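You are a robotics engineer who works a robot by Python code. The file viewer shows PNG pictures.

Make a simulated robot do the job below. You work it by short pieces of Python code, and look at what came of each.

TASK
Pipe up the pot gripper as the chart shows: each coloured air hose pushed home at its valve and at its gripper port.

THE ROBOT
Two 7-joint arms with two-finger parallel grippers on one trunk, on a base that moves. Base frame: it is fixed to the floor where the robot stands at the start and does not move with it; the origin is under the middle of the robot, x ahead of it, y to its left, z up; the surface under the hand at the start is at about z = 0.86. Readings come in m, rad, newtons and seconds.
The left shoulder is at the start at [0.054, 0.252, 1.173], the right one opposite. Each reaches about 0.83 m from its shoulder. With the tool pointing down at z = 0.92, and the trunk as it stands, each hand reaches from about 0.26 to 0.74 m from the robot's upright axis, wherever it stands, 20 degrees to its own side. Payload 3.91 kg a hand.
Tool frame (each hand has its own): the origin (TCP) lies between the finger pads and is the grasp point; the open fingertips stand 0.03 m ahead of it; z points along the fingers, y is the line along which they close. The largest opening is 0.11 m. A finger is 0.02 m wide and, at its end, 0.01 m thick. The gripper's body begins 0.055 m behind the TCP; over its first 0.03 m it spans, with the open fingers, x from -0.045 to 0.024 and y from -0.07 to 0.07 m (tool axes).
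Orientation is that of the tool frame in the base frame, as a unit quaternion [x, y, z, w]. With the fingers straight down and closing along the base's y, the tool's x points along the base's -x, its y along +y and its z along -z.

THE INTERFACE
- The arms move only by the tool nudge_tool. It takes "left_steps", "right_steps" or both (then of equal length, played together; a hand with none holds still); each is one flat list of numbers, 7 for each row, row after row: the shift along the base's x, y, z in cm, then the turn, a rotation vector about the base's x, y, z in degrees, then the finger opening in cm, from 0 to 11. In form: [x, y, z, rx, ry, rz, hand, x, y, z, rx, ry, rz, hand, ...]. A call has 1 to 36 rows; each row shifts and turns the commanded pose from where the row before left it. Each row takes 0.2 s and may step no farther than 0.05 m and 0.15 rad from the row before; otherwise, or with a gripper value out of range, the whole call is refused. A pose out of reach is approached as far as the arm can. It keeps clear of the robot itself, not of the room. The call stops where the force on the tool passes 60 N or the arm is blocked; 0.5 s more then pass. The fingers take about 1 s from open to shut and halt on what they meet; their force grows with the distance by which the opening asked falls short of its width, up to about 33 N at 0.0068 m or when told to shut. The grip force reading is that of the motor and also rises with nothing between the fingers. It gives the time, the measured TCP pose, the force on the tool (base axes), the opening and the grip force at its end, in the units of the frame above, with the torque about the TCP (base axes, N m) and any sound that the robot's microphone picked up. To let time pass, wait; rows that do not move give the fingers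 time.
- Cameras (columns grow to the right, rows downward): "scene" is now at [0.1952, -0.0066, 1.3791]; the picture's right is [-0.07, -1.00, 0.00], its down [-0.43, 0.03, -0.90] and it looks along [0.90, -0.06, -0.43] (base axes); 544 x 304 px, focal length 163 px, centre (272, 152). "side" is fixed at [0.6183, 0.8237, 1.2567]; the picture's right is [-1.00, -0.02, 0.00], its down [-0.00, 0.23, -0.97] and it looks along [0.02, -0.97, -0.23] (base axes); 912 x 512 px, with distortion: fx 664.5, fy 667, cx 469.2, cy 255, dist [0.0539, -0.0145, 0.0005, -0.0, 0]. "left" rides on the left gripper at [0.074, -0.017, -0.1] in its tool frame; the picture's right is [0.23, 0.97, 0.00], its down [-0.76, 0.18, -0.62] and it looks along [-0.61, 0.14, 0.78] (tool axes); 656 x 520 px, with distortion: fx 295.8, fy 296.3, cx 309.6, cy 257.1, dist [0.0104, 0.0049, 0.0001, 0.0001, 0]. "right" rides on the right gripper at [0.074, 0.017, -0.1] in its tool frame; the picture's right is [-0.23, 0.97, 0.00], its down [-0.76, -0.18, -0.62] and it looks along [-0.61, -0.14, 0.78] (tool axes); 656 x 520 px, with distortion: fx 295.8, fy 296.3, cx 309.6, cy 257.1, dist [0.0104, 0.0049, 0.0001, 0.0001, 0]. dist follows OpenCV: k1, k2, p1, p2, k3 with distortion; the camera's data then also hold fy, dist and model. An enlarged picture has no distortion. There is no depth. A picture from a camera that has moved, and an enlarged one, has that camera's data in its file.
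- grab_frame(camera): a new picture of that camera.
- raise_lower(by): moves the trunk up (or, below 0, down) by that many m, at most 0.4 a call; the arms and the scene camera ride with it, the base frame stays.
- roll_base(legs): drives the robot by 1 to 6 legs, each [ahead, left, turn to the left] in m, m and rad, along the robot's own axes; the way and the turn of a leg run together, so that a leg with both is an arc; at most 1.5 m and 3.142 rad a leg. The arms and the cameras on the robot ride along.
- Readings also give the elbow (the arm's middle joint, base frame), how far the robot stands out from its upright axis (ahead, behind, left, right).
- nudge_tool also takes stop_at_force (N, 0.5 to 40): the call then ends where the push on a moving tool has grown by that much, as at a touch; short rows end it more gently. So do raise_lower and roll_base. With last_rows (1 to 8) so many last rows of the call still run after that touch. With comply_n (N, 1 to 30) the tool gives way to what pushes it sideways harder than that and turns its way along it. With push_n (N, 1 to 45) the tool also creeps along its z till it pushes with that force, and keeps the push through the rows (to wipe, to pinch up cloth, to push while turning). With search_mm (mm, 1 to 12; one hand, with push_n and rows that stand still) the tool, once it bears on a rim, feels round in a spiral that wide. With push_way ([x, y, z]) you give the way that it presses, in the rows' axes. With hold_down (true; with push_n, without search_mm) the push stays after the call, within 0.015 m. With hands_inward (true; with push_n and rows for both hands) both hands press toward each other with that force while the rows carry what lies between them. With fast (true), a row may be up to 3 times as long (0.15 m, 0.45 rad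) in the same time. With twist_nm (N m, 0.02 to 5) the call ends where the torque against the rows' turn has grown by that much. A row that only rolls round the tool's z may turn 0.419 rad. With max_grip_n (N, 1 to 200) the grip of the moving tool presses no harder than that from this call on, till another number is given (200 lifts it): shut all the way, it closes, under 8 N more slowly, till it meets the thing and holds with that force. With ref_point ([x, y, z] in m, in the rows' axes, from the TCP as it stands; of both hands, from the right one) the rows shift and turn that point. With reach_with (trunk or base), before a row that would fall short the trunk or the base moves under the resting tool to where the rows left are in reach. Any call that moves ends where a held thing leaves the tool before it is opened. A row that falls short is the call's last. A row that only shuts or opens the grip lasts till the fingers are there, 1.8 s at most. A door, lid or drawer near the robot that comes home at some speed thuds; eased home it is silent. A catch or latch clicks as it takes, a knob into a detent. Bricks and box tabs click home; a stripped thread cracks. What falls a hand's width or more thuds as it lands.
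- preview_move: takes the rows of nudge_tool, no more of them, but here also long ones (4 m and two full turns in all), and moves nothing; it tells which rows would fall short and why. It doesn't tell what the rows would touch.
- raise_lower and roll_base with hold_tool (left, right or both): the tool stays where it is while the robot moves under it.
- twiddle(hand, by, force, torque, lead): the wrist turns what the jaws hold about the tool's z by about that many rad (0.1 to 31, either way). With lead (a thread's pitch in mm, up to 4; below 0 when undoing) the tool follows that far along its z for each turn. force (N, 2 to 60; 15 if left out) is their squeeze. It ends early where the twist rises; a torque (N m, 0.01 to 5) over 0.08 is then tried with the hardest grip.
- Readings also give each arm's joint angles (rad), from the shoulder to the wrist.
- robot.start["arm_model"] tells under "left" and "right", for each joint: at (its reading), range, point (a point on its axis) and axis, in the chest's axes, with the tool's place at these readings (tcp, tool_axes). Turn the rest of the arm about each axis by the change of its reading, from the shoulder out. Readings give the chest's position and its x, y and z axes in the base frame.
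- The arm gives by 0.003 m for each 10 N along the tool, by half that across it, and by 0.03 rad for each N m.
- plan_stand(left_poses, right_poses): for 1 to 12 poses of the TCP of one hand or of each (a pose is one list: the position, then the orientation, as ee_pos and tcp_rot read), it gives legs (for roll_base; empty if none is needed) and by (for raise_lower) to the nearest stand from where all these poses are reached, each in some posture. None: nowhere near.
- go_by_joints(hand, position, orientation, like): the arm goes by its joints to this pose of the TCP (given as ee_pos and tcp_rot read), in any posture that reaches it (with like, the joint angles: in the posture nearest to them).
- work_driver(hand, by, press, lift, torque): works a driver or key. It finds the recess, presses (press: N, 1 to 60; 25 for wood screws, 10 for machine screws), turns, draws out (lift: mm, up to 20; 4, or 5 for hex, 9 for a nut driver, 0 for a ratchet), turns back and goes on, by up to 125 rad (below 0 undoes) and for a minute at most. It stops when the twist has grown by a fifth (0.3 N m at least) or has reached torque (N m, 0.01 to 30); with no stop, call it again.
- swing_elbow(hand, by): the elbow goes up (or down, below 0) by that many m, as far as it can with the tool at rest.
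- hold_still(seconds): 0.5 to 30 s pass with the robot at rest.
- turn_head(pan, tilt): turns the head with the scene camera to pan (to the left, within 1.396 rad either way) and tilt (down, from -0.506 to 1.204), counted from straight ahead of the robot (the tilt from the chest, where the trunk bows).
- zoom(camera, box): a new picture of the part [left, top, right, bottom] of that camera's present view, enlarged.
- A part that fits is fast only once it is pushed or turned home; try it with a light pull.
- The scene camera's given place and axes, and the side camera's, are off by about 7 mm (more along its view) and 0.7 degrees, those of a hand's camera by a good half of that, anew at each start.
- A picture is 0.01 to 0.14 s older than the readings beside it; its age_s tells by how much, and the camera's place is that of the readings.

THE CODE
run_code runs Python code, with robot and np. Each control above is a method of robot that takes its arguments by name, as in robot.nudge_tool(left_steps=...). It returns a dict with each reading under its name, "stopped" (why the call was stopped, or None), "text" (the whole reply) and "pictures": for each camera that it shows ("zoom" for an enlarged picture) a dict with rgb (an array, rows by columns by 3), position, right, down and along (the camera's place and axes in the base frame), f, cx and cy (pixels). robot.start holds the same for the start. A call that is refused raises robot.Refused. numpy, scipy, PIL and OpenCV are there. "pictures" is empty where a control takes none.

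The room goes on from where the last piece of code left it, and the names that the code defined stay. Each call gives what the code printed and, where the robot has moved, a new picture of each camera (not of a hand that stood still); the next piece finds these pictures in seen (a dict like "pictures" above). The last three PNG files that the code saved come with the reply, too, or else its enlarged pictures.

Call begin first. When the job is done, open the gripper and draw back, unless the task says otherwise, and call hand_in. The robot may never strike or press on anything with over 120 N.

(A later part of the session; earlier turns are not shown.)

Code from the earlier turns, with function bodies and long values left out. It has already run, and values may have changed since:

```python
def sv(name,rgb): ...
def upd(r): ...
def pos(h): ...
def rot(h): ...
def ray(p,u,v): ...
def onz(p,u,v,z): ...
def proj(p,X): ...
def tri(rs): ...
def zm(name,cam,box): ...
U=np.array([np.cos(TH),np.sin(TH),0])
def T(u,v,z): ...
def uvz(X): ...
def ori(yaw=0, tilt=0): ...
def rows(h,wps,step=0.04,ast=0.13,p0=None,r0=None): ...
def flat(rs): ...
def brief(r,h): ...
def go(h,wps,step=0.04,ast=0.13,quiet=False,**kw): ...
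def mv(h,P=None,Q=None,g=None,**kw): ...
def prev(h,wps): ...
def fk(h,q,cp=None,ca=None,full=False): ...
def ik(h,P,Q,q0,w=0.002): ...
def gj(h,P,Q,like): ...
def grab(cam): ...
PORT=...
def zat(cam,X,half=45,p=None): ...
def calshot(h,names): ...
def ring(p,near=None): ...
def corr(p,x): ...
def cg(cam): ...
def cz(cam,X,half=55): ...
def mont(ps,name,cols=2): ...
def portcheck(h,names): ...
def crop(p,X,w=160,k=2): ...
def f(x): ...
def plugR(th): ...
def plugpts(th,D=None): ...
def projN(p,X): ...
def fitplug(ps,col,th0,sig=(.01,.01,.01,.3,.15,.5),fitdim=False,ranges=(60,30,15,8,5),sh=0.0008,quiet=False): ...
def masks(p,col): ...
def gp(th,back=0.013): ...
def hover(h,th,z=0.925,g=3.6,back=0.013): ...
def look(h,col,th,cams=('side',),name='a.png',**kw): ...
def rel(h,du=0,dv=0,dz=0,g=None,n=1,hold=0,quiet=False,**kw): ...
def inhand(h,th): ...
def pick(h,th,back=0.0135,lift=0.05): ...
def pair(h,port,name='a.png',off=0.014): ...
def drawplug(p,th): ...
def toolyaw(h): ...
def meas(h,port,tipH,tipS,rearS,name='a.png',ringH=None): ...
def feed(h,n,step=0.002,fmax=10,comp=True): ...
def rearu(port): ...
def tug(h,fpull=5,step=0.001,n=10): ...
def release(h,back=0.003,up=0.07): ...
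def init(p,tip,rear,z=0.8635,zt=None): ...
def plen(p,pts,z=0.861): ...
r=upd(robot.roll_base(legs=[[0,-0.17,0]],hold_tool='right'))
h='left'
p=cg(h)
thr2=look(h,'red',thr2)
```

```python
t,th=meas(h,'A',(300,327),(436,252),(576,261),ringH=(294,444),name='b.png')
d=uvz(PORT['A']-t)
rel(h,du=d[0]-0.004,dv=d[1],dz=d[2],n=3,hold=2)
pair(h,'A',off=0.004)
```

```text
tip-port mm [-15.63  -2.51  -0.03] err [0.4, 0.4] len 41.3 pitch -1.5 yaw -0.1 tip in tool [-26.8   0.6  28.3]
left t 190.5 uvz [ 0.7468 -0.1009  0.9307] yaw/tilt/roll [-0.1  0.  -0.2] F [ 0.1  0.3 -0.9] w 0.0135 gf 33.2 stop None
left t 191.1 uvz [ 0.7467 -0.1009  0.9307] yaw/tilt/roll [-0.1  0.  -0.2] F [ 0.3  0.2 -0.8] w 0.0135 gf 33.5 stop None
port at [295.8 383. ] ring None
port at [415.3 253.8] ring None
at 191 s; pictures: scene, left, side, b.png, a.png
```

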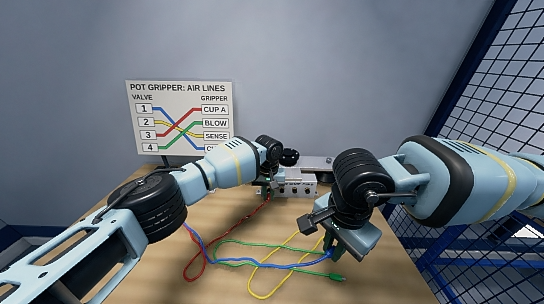

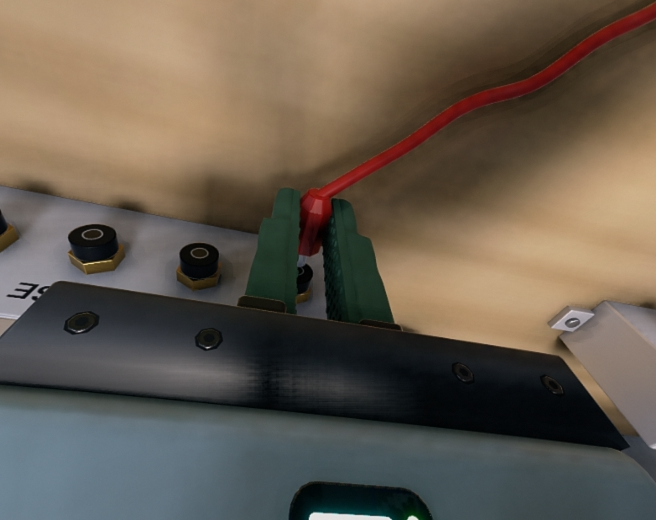

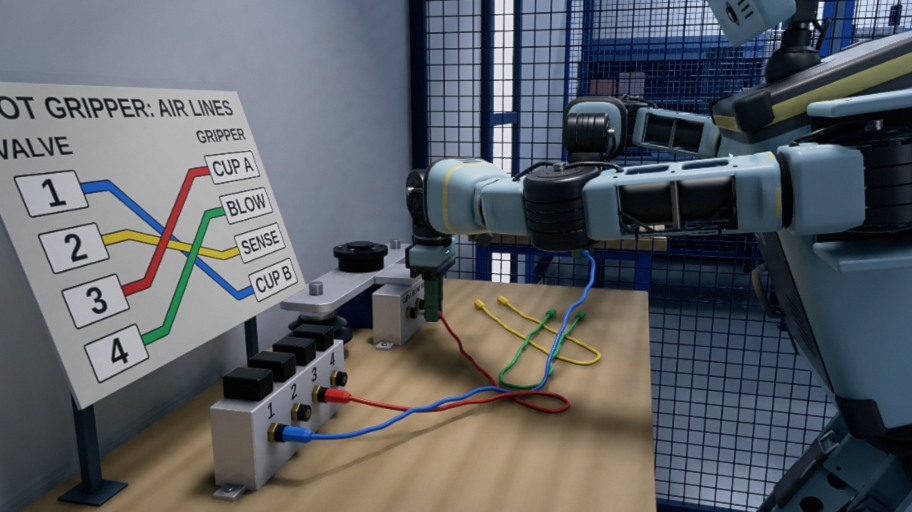

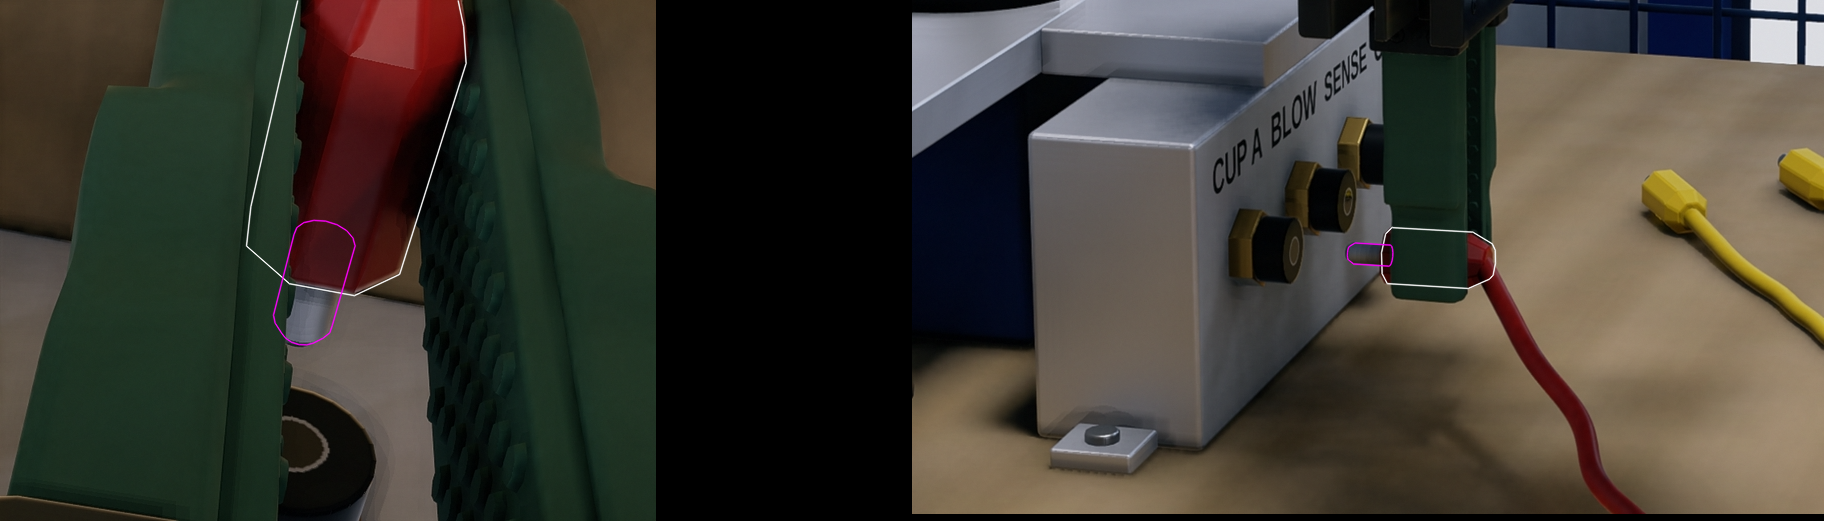

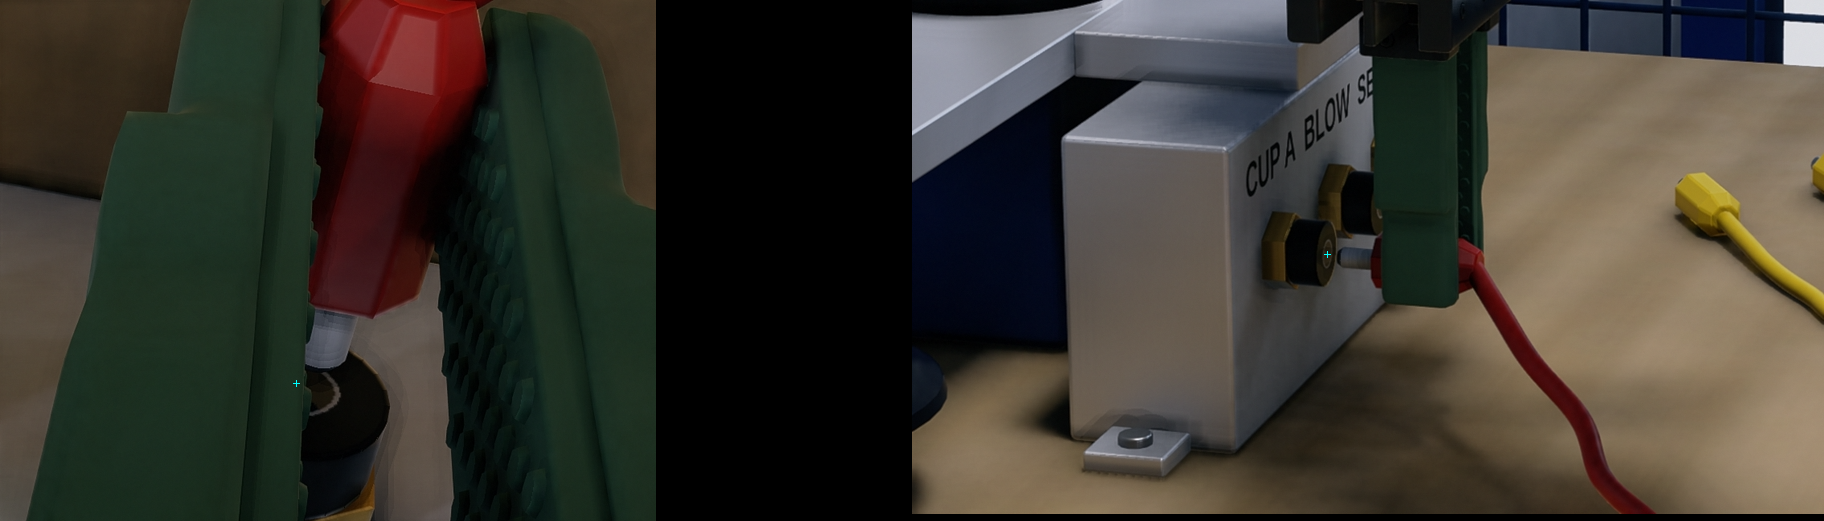

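```python
t,th=meas(h,'A',(320,349),(427,257),(567,266),ringH=(304,391),name='b.png')
d=uvz(PORT['A']-t)
rel(h,du=0.002,dv=d[1],dz=d[2]-0.0003,hold=2)
r=feed(h,12,step=0.0018,fmax=17)
pair(h,'A',off=0.0)
```

```text
tip-port mm [-4.29  0.68 -0.8 ] err [0.7, 0.7] len 41.2 pitch -1.8 yaw -0.1 tip in tool [-26.4  -0.1  26.5]
left t 191.7 uvz [ 0.7477 -0.1018  0.9324] yaw/tilt/roll [-0.1  0.  -0.2] F [0.2 0.4 0.4] w 0.0135 gf 33.2 stop None
0 [ 749.9 -101.1  931.8] F [ 0.2  0.6 -0.2] Tq [-0.    0.02  0.05] 0.0135 []
1 [ 751.6 -101.4  932.7] F [-0.8  0.1  0.2] Tq [-0.02 -0.01 -0.01] 0.0135 []
2 [ 753.2 -101.6  932.8] F [-2.5  0.2  0.4] Tq [-0.02  0.03 -0.04] 0.0135 []
3 [ 754.8 -101.3  932.8] F [-5.  -0.4 -0.1] Tq [ 0.01  0.15 -0.07] 0.0135 []
4 [ 757.8 -102.3  932.1] F [-5.  -0.2 -0.1] Tq [-0.    0.15 -0.01] 0.0135 []
5 [ 756.8 -101.3  933.5] F [-7.2 -0.5  0.1] Tq [ 0.    0.13 -0.02] 0.0135 []
6 [ 758.4 -102.   932.3] F [-10.5   0.7   0.3] Tq [ 0.04  0.22 -0.01] 0.0135 []
7 [ 759.8 -101.7  932.4] F [-10.3   0.8   0.4] Tq [-0.01  0.17 -0.01] 0.0135 []
8 [ 761.6 -101.6  933.1] F [-9.  -0.6  0.4] Tq [-0.04  0.23  0.01] 0.0135 ['heard: snap']
left t 200.3 uvz [ 0.7616 -0.1016  0.9331] yaw/tilt/roll [-0.4 -0.6 -0.2] F [-10.   -0.1  -0.2] w 0.0135 gf 33.2 stop None
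port at [301.5 360.8] ring None
port at [429.  254.5] ring None
at 200 s; pictures: scene, left, side, b.png, a.png
```

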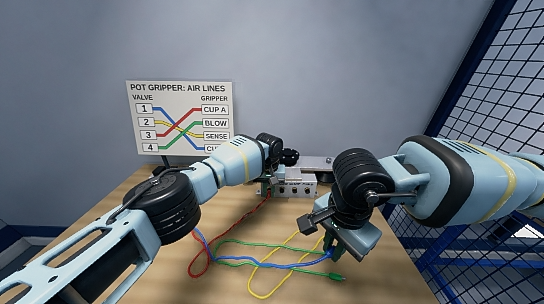

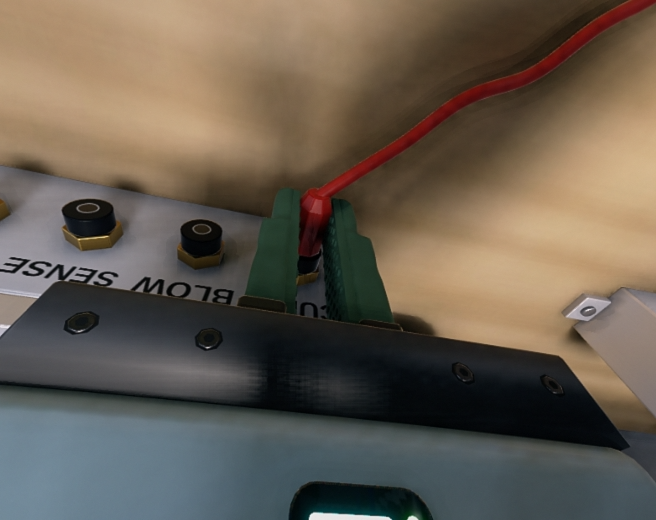

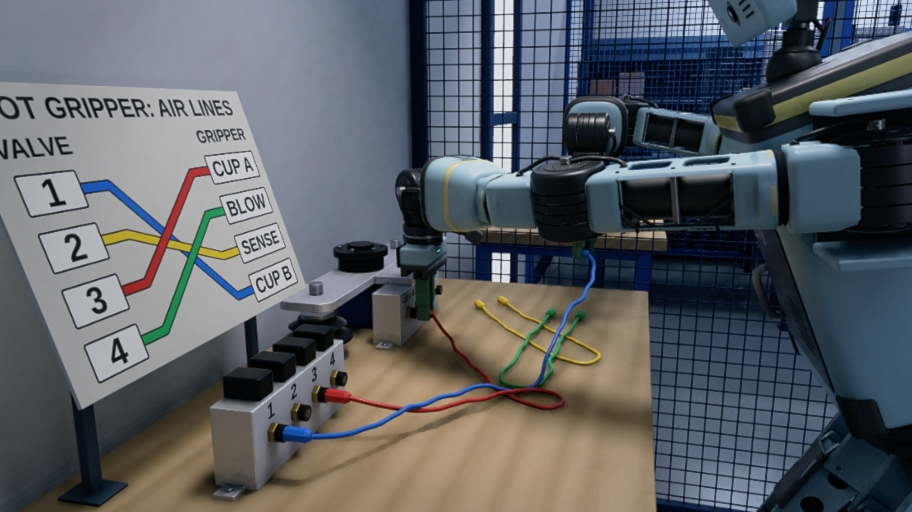

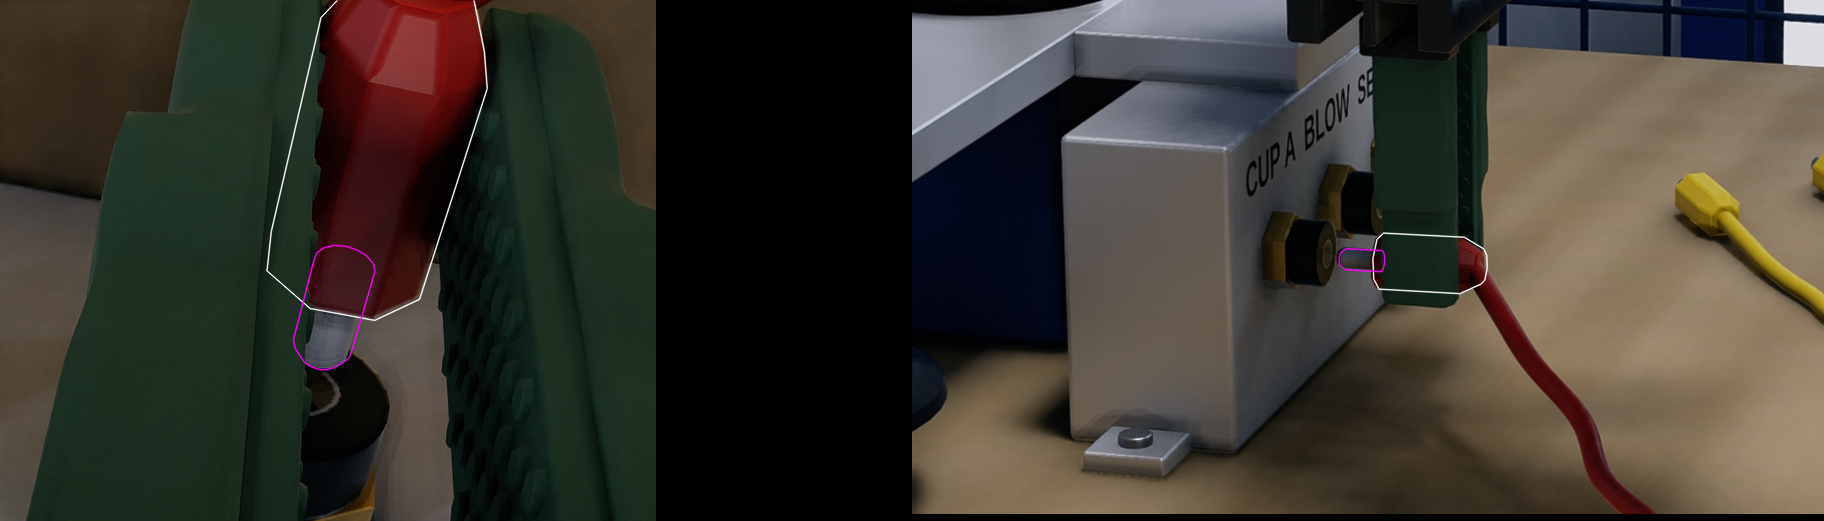

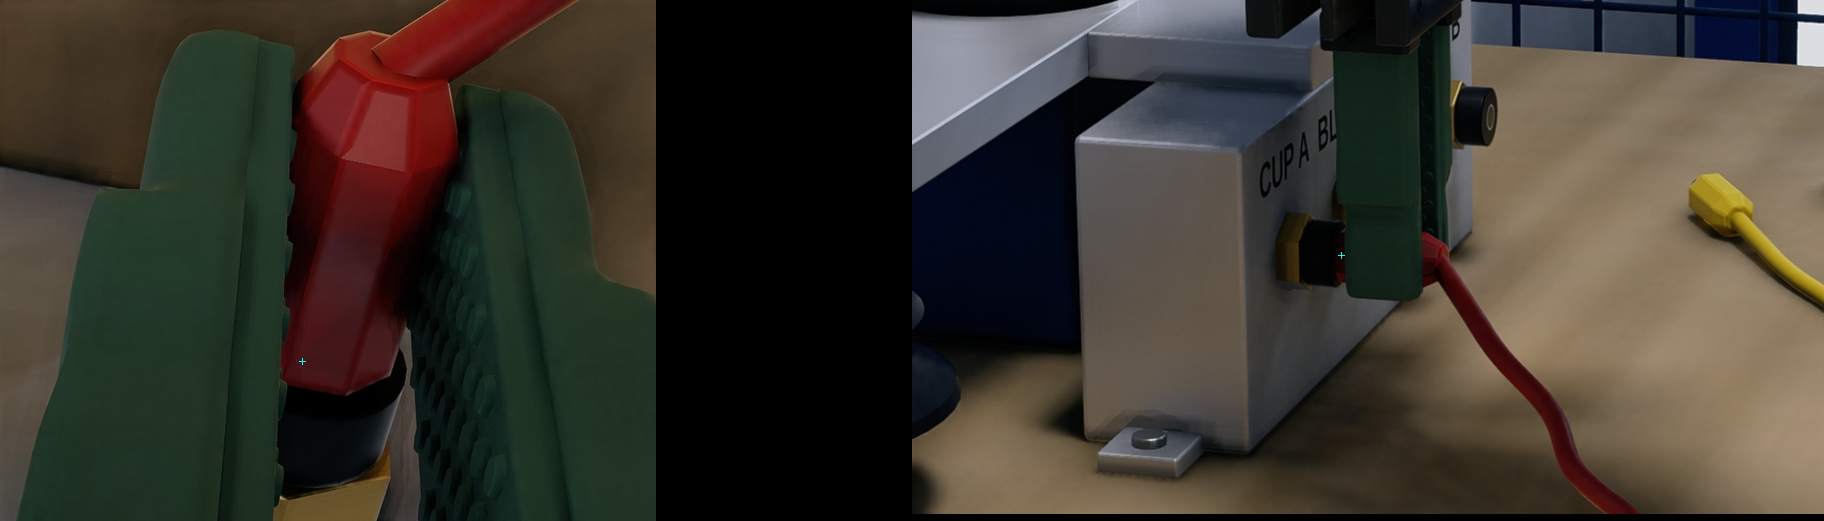

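```python
def release(h,back=0.003,up=0.08):
    rel(h,du=back,hold=3)
    rel(h,g=3.0,hold=3,quiet=True)
    rel(h,du=-0.002,dz=0.025,n=3,quiet=True); rel(h,du=-0.02,dz=up-0.025,n=3,hold=1)
def finish(h,port):
    r=feed(h,5,step=0.001,fmax=15); F=tug(h,step=0.0015)
    release(h,back=float(F[0])/2000)
    sv('b.png',cz('side',PORT[port]-U*0.01,76)['rgb'])
finish(h,'A')
go('left',[(T(0.68,-0.05,1.08),ori(0),3.6),(T(0.52,0.20,1.18),ori(0),3.6)])
go('right',[(T(0.56,-0.255,1.09),ori(-50),0),(T(0.66,-0.26,1.05),ori(-25),0)],step=0.015)
```

```text
0 [ 763.6 -102.2  932.4] F [-9.9 -0.5  0.4] Tq [ 0.03  0.18 -0.01] 0.0135 []
1 [ 763.7 -102.2  932.4] F [-12.8  -0.    0.4] Tq [-0.04  0.23  0.01] 0.0135 []
2 [ 763.7 -102.2  932.5] F [-15.6   0.1   0.7] Tq [-0.05  0.3   0.03] 0.0135 []
tug [ 763.7 -102.2  932.4] [-13.1  -0.    0.1] []
tug [ 763.6 -102.2  932.3] [-7.4 -1.1 -0.2] []
tug [ 763.5 -102.2  932.3] [-4.8 -1.6  0. ] []
tug [ 763.4 -102.2  932.2] [ 2.2 -1.5 -2.7] []
tug [ 763.3 -102.1  932.1] [ 7.6 -1.7 -3. ] []
left t 208.4 uvz [ 0.7635 -0.1022  0.9323] yaw/tilt/roll [-0.1 -0.2 -0.1] F [-2.3 -0.4 -1.6] w 0.0135 gf 32.8 stop None
left t 211.9 uvz [ 0.742  -0.1015  1.0143] yaw/tilt/roll [-0.1  0.3 -0.3] F [-0.3  0.   0. ] w 0.0298 gf 0.1 stop None
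left t 214.7 uvz [0.5187 0.2003 1.1801] yaw/tilt/roll [-0.   0.1  0. ] F [-0.   1.   0.8] w 0.0354 gf 0.2 stop None
right t 217.9 uvz [ 0.6605 -0.2573  1.0492] yaw/tilt/roll [-25.3  -0.   -0.3] F [ 0.1  0.1 -0.5] w 0.0139 gf 32.0 stop None
at 218 s; pictures: scene, right, left, side, b.png
```

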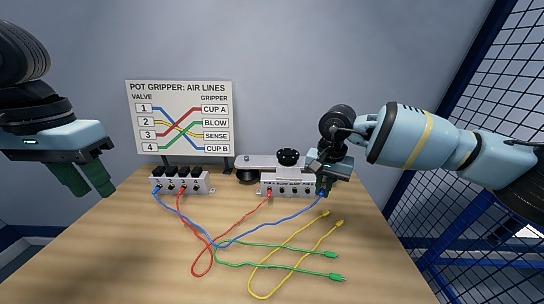

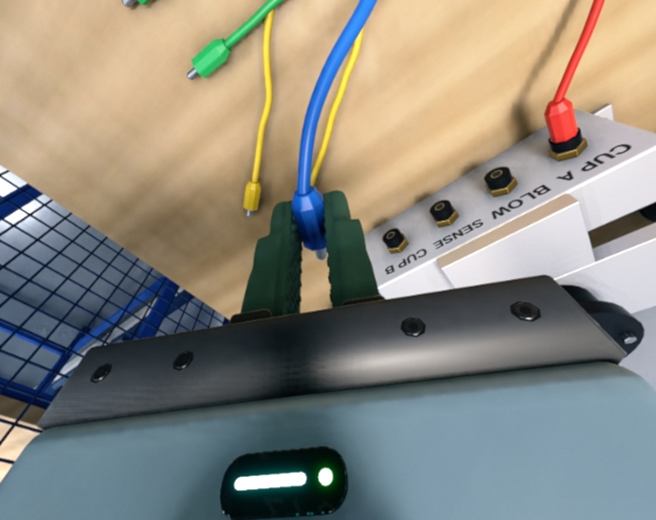

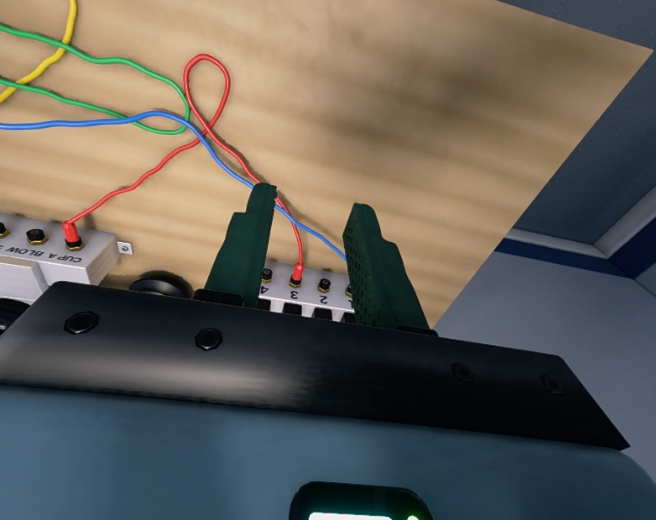

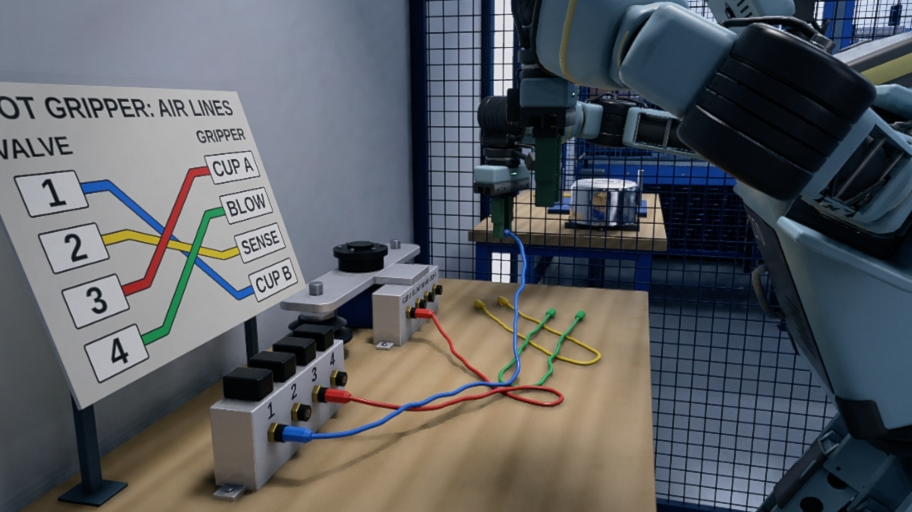

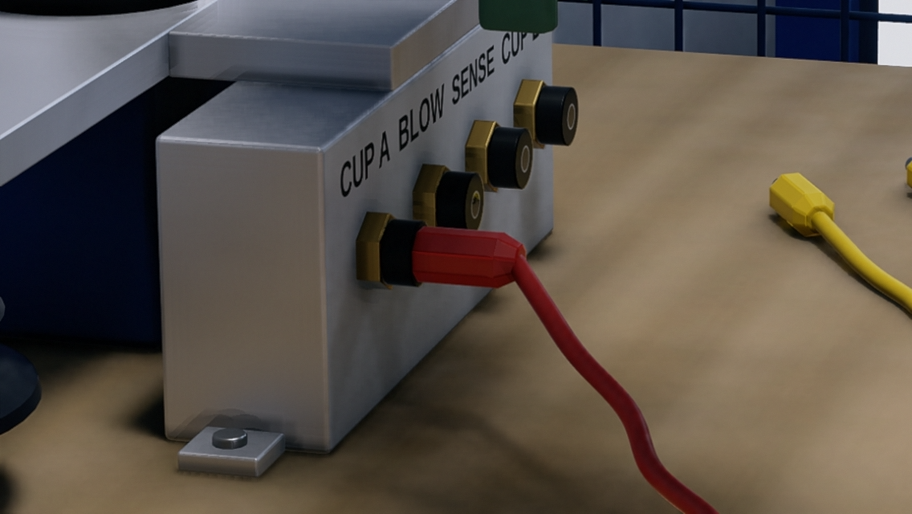

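```python
h='right'
go(h,[(T(0.71,-0.255,0.975),ori(-5,4),0),(T(0.7365,-0.2528,0.9315),ori(0,5.5),0),(None,None,0)],step=0.012)
pair(h,'B')
```

```text
right t 220.9 uvz [ 0.7373 -0.2557  0.9298] yaw/tilt/roll [0.2 5.6 0. ] F [ 0.4  0.3 -1.6] w 0.0139 gf 33.7 stop None
right t 221.4 uvz [ 0.7371 -0.2557  0.9299] yaw/tilt/roll [ 0.2  5.7 -0.1] F [-0.6  0.2 -0.3] w 0.0139 gf 33.5 stop None
port at [374.3 438.8] ring None
port at [390.  251.8] ring None
at 221 s; pictures: scene, right, side, a.png
```

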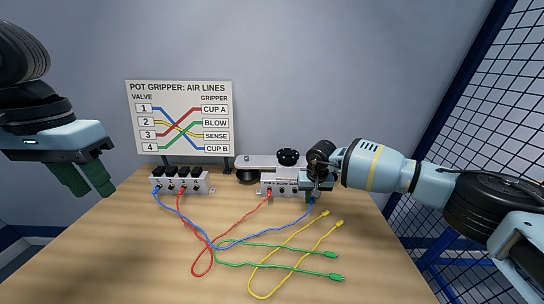

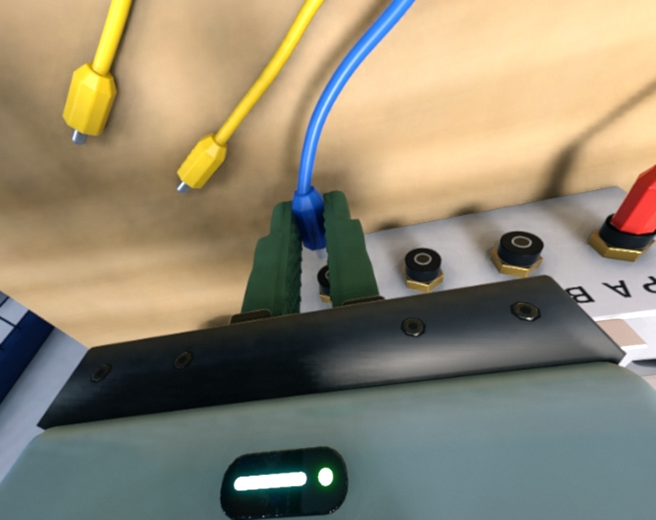

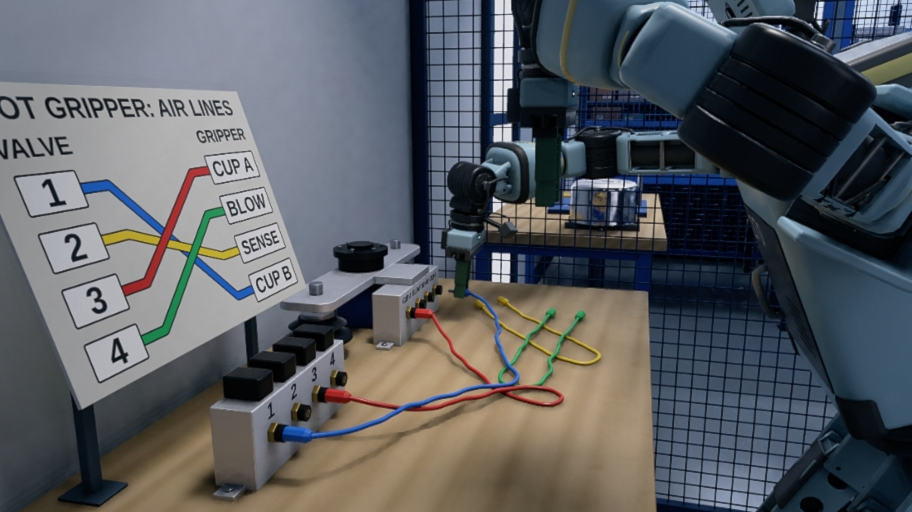

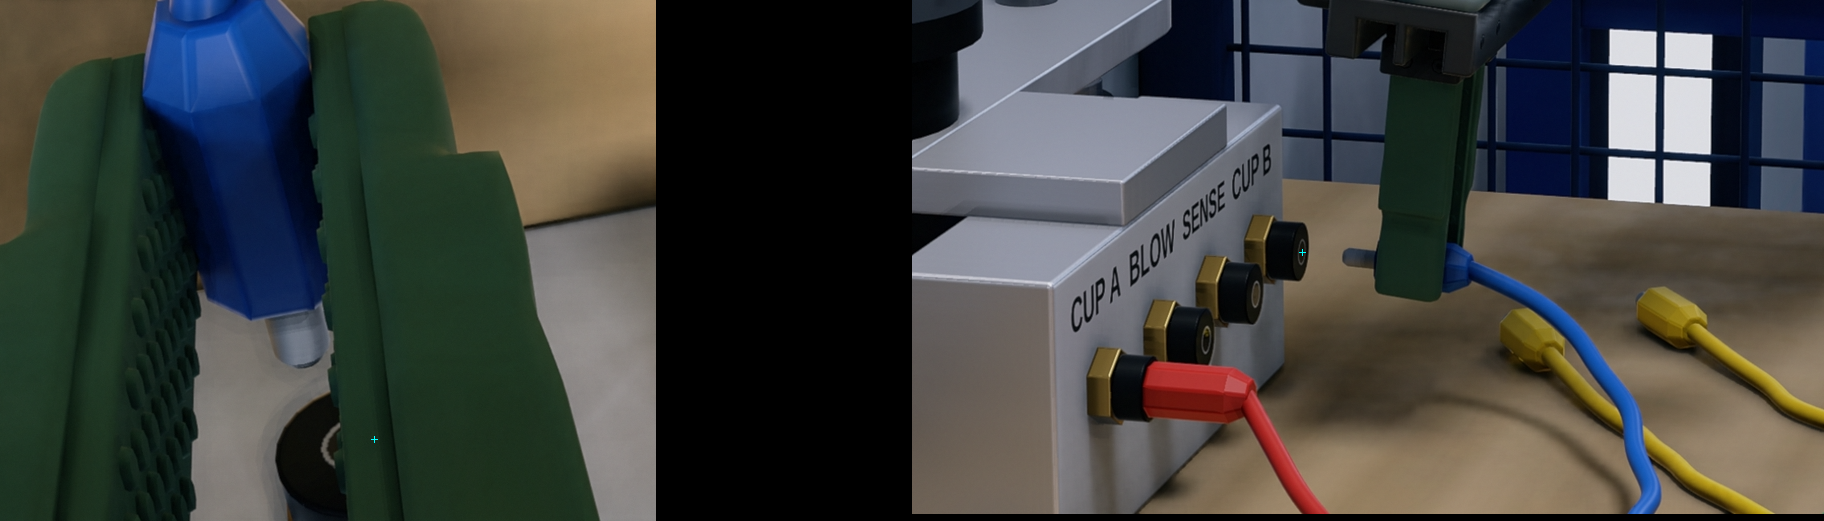

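```python
t,th=meas(h,'B',(303,346),(433,257),(557,269),ringH=(357,446),name='b.png')
d=uvz(PORT['B']-t)
rel(h,du=d[0]-0.004,dv=d[1],dz=d[2],n=3,hold=2)
pair(h,'B',off=0.004)
```

```text
tip-port mm [-13.81  -2.99  -1.76] err [0.4, 0.4] len 40.8 pitch 0.9 yaw 0.2 tip in tool [-23.8   0.9  29.1]
right t 222.4 uvz [ 0.747  -0.2528  0.9324] yaw/tilt/roll [ 0.2  5.7 -0.1] F [ 0.5 -0.4  0. ] w 0.0139 gf 32.5 stop None
right t 222.9 uvz [ 0.747  -0.2529  0.9325] yaw/tilt/roll [ 0.2  5.7 -0.1] F [0.2 0.4 0.1] w 0.0139 gf 33.4 stop None
port at [359.9 372.8] ring None
port at [419.7 254.2] ring None
at 223 s; pictures: scene, right, side, b.png, a.png
```

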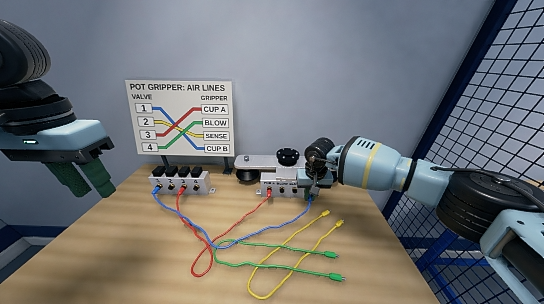

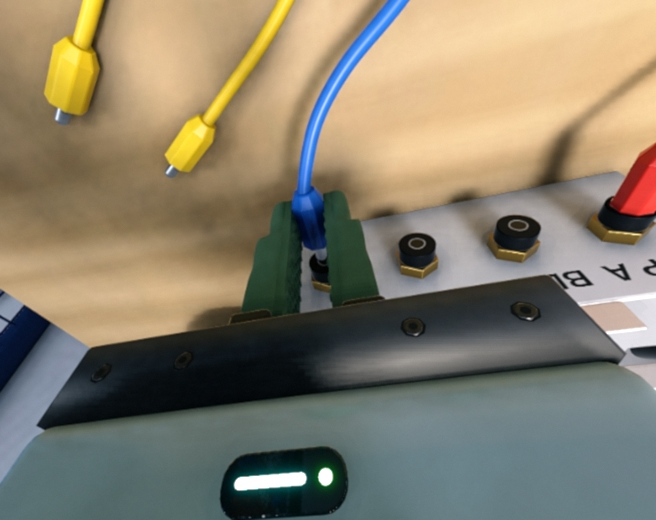

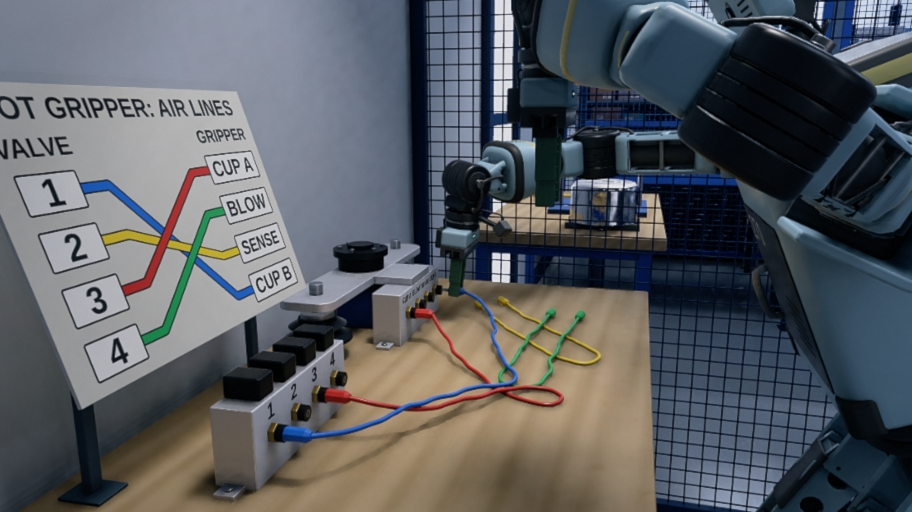

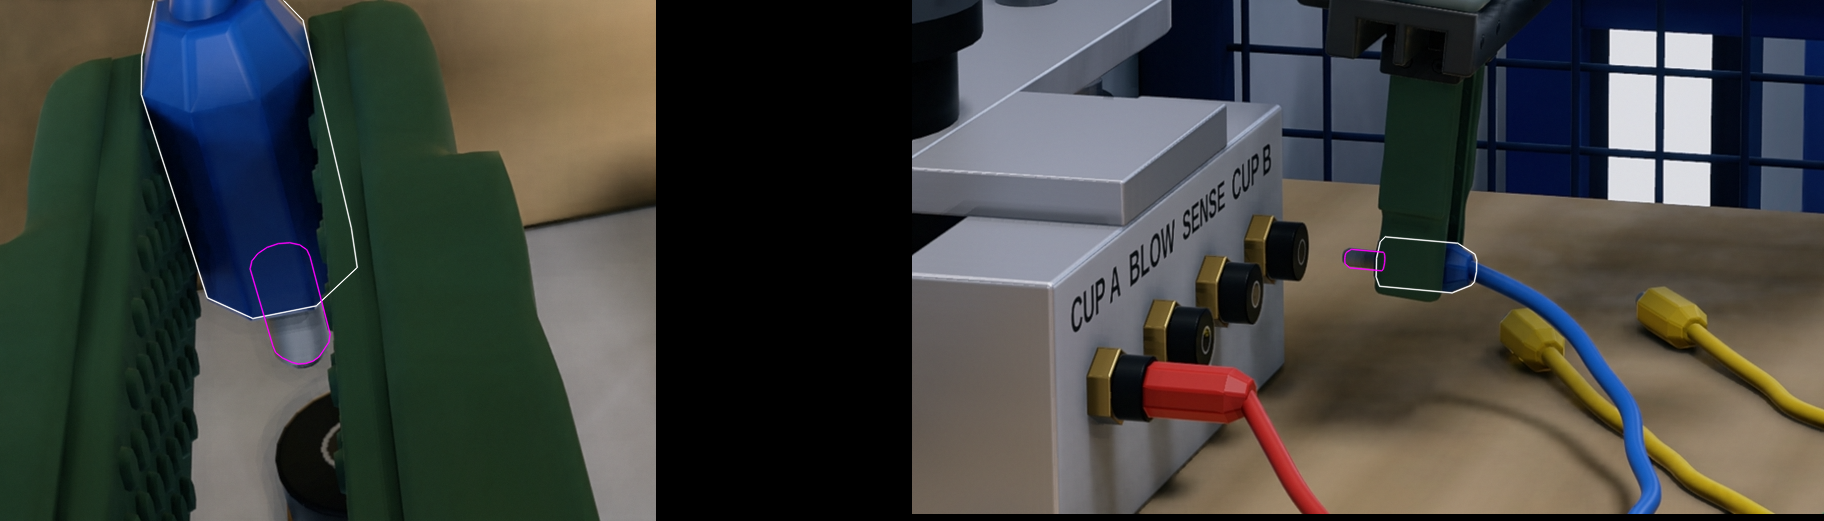

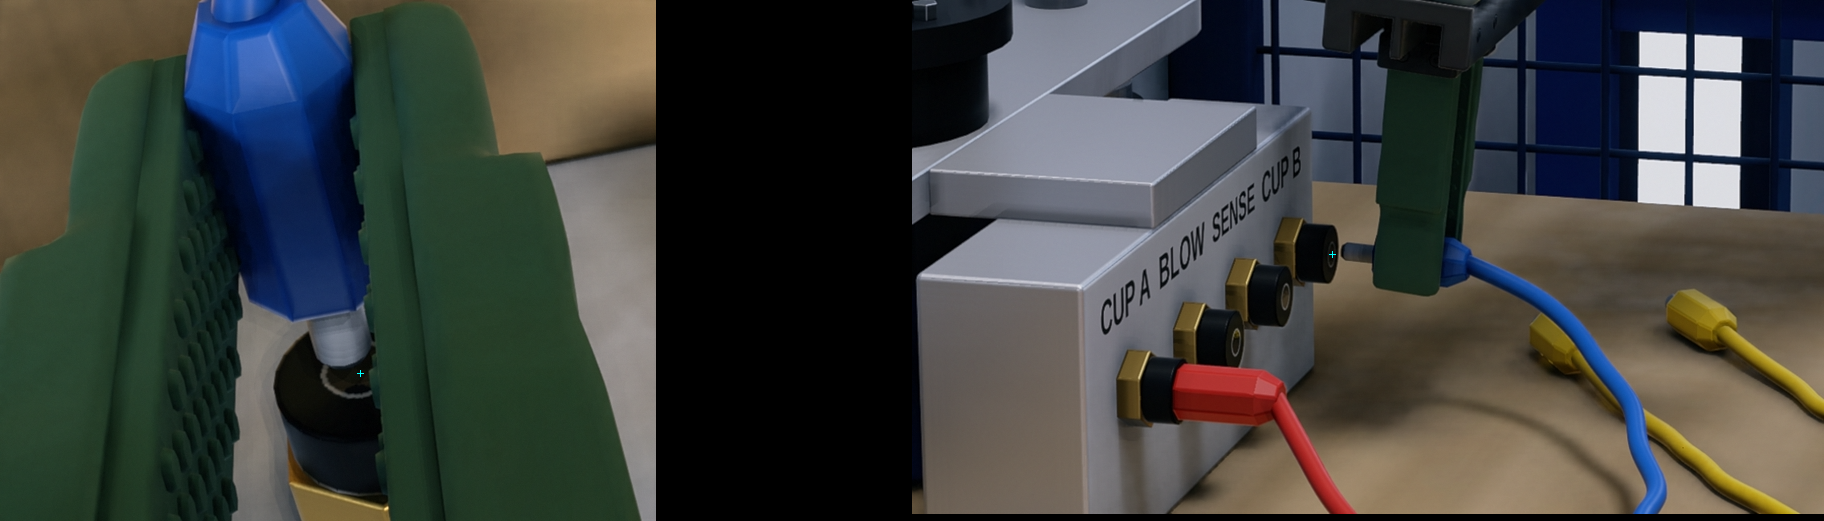

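```python
t,th=meas(h,'B',(345,347),(431,251),(555,263),ringH=(357,374),name='b.png')
d=uvz(PORT['B']-t)
rel(h,du=0.0015,dv=d[1],dz=d[2],hold=2)
r=feed(h,12,step=0.0018,fmax=17)
pair(h,'B',off=0.0)
```

```text
tip-port mm [-4.13 -0.37  0.87] err [0.6, 0.6] len 40.7 pitch 0.7 yaw 0.2 tip in tool [-23.5   0.7  29.1]
right t 223.6 uvz [ 0.7473 -0.2522  0.9321] yaw/tilt/roll [ 0.2  5.7 -0.1] F [-0.2  0.8 -0.1] w 0.0139 gf 32.8 stop None
0 [ 749.2 -252.4  932.6] F [ 0.1  0.3 -0.1] Tq [ 0.02 -0.03  0.  ] 0.0139 []
1 [ 751.2 -251.8  932.8] F [-0.5 -0.4 -0.2] Tq [-0.   -0.03 -0.06] 0.0139 []
2 [ 753.1 -252.2  931.4] F [-2.9 -0.  -0. ] Tq [-0.01  0.06 -0.04] 0.0139 []
3 [ 754.  -252.2  932. ] F [-4.1  0.3 -1.5] Tq [-0.02  0.11 -0.02] 0.0139 []
4 [ 756.2 -252.2  931.5] F [-3.9  0.1 -0.5] Tq [-0.03  0.11 -0.06] 0.0139 []
5 [ 757.5 -252.7  932.9] F [-6.3 -0.4  0.4] Tq [-0.05  0.12 -0.03] 0.0139 []
6 [ 758.2 -252.4  930.7] F [-8.9 -0.8  0.3] Tq [-0.    0.15 -0.1 ] 0.0139 []
7 [ 757.2 -252.4  932.4] F [-11.2  -1.1   0.6] Tq [-0.02  0.19 -0.12] 0.0139 []
8 [ 760.8 -252.9  933.1] F [-9.2 -0.6  0.8] Tq [ 0.01  0.24 -0.06] 0.0139 ['heard: snap']
right t 232.2 uvz [ 0.7608 -0.2529  0.9331] yaw/tilt/roll [ 0.1  5.1 -0. ] F [-8.8  0.4  0.8] w 0.0139 gf 32.6 stop None
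port at [354.4 354.1] ring None
port at [431.9 255.2] ring None
at 232 s; pictures: scene, right, side, b.png, a.png
```

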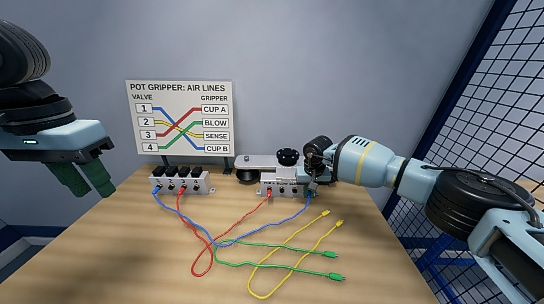

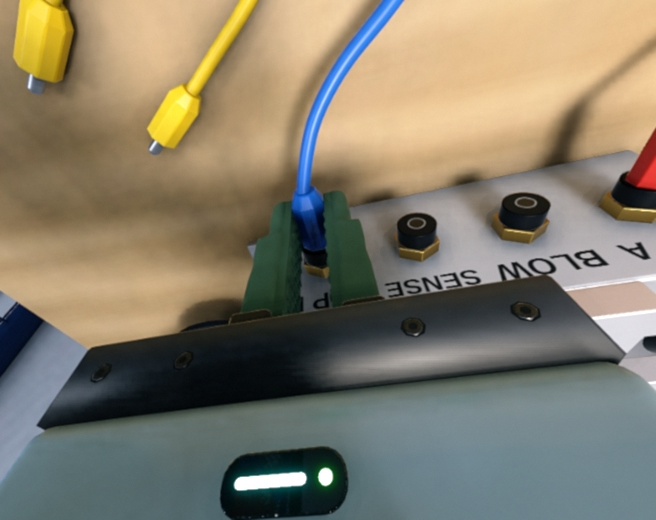

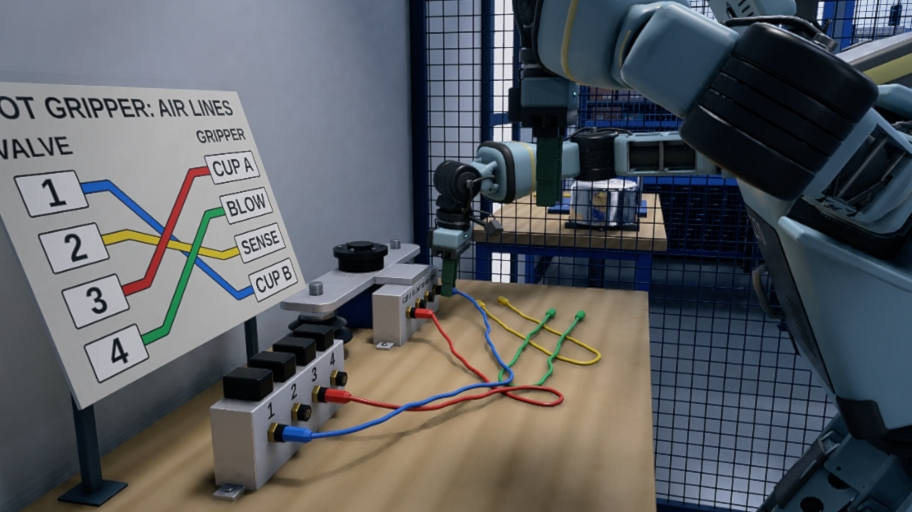

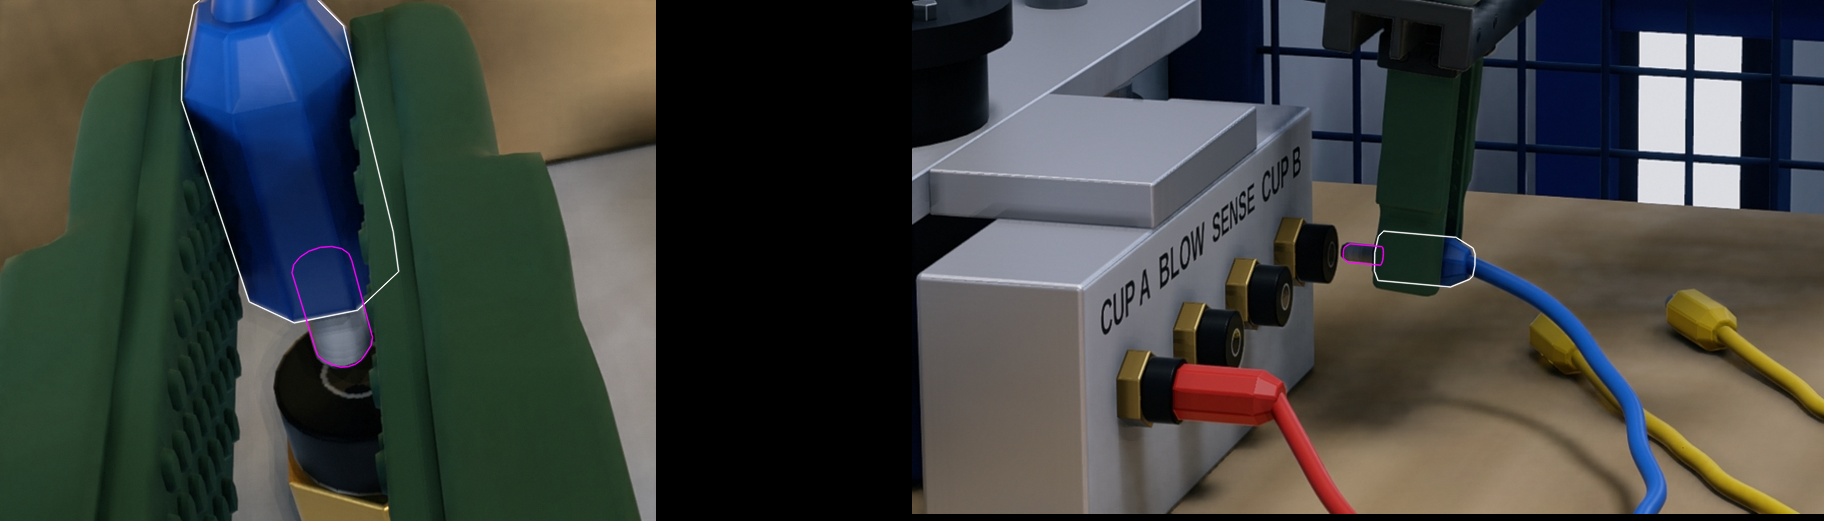

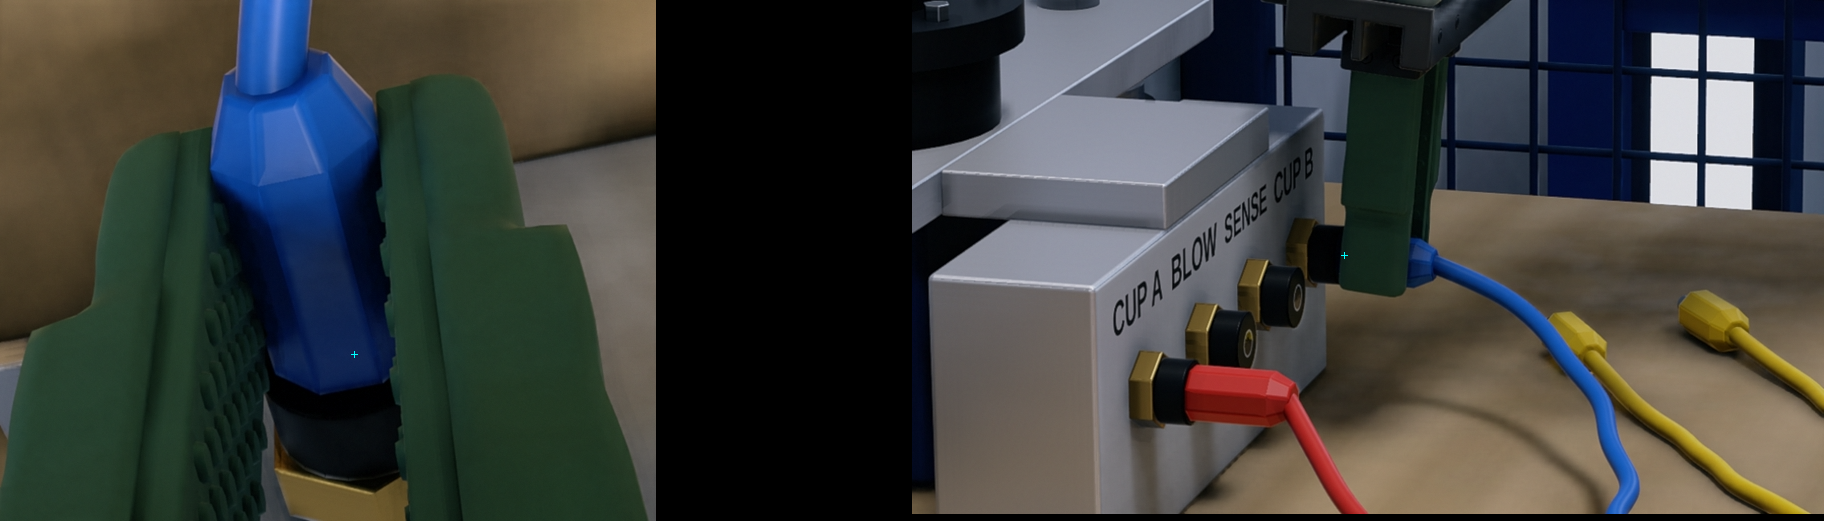

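```python
finish(h,'B')
go(h,[(T(0.62,-0.22,1.10),ori(0),3.6)])
zm('a','side',[440,330,600,420]); zm('c','scene',[165,205,305,284])
```

```text
0 [ 761.2 -253.   933.1] F [-8.2 -0.8  0.6] Tq [ 0.02  0.2  -0.05] 0.0139 []
1 [ 761.3 -252.9  933.1] F [-9.9 -0.7  0.4] Tq [-0.04  0.21 -0.05] 0.0139 []
2 [ 762.8 -252.3  931.7] F [-14.3  -1.2   0.8] Tq [ 0.01  0.33 -0.08] 0.0139 []
3 [ 762.8 -252.3  931.8] F [-14.2   0.1   0.9] Tq [ 0.02  0.34 -0.06] 0.0139 []
4 [ 762.8 -252.4  931.8] F [-16.6   0.6   0.6] Tq [ 0.05  0.36 -0.03] 0.0139 []
tug [ 762.8 -252.4  931.8] [-13.7   0.3   0.8] []
tug [ 762.8 -252.3  931.7] [-11.4   0.8   0.5] []
tug [ 762.6 -252.3  931.6] [-7.3  0.6  2.1] []
tug [ 762.5 -252.4  931.5] [-5.   0.7  1.8] []
tug [ 762.5 -252.3  931.5] [-2.6  0.4 -0.2] []
tug [ 762.3 -252.3  931.4] [ 2.5  0.1 -0.5] []
tug [ 760.6 -252.8  931.6] [ 5.   1.  -0.6] []
right t 243.9 uvz [ 0.7606 -0.2529  0.9317] yaw/tilt/roll [0.2 5.6 0. ] F [ 0.6  1.8 -0.1] w 0.0139 gf 32.8 stop None
right t 247.3 uvz [ 0.7395 -0.2536  1.0109] yaw/tilt/roll [0.2 5.6 0. ] F [0.2 0.  0.1] w 0.0297 gf 0.1 stop None
right t 248.5 uvz [ 0.6207 -0.2205  1.1013] yaw/tilt/roll [ 0.2 -0.1 -0. ] F [-0.2 -0.1  0. ] w 0.0358 gf 0.1 stop None
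at 248 s; pictures: scene, right, side, b.png, a.png, c.png
```

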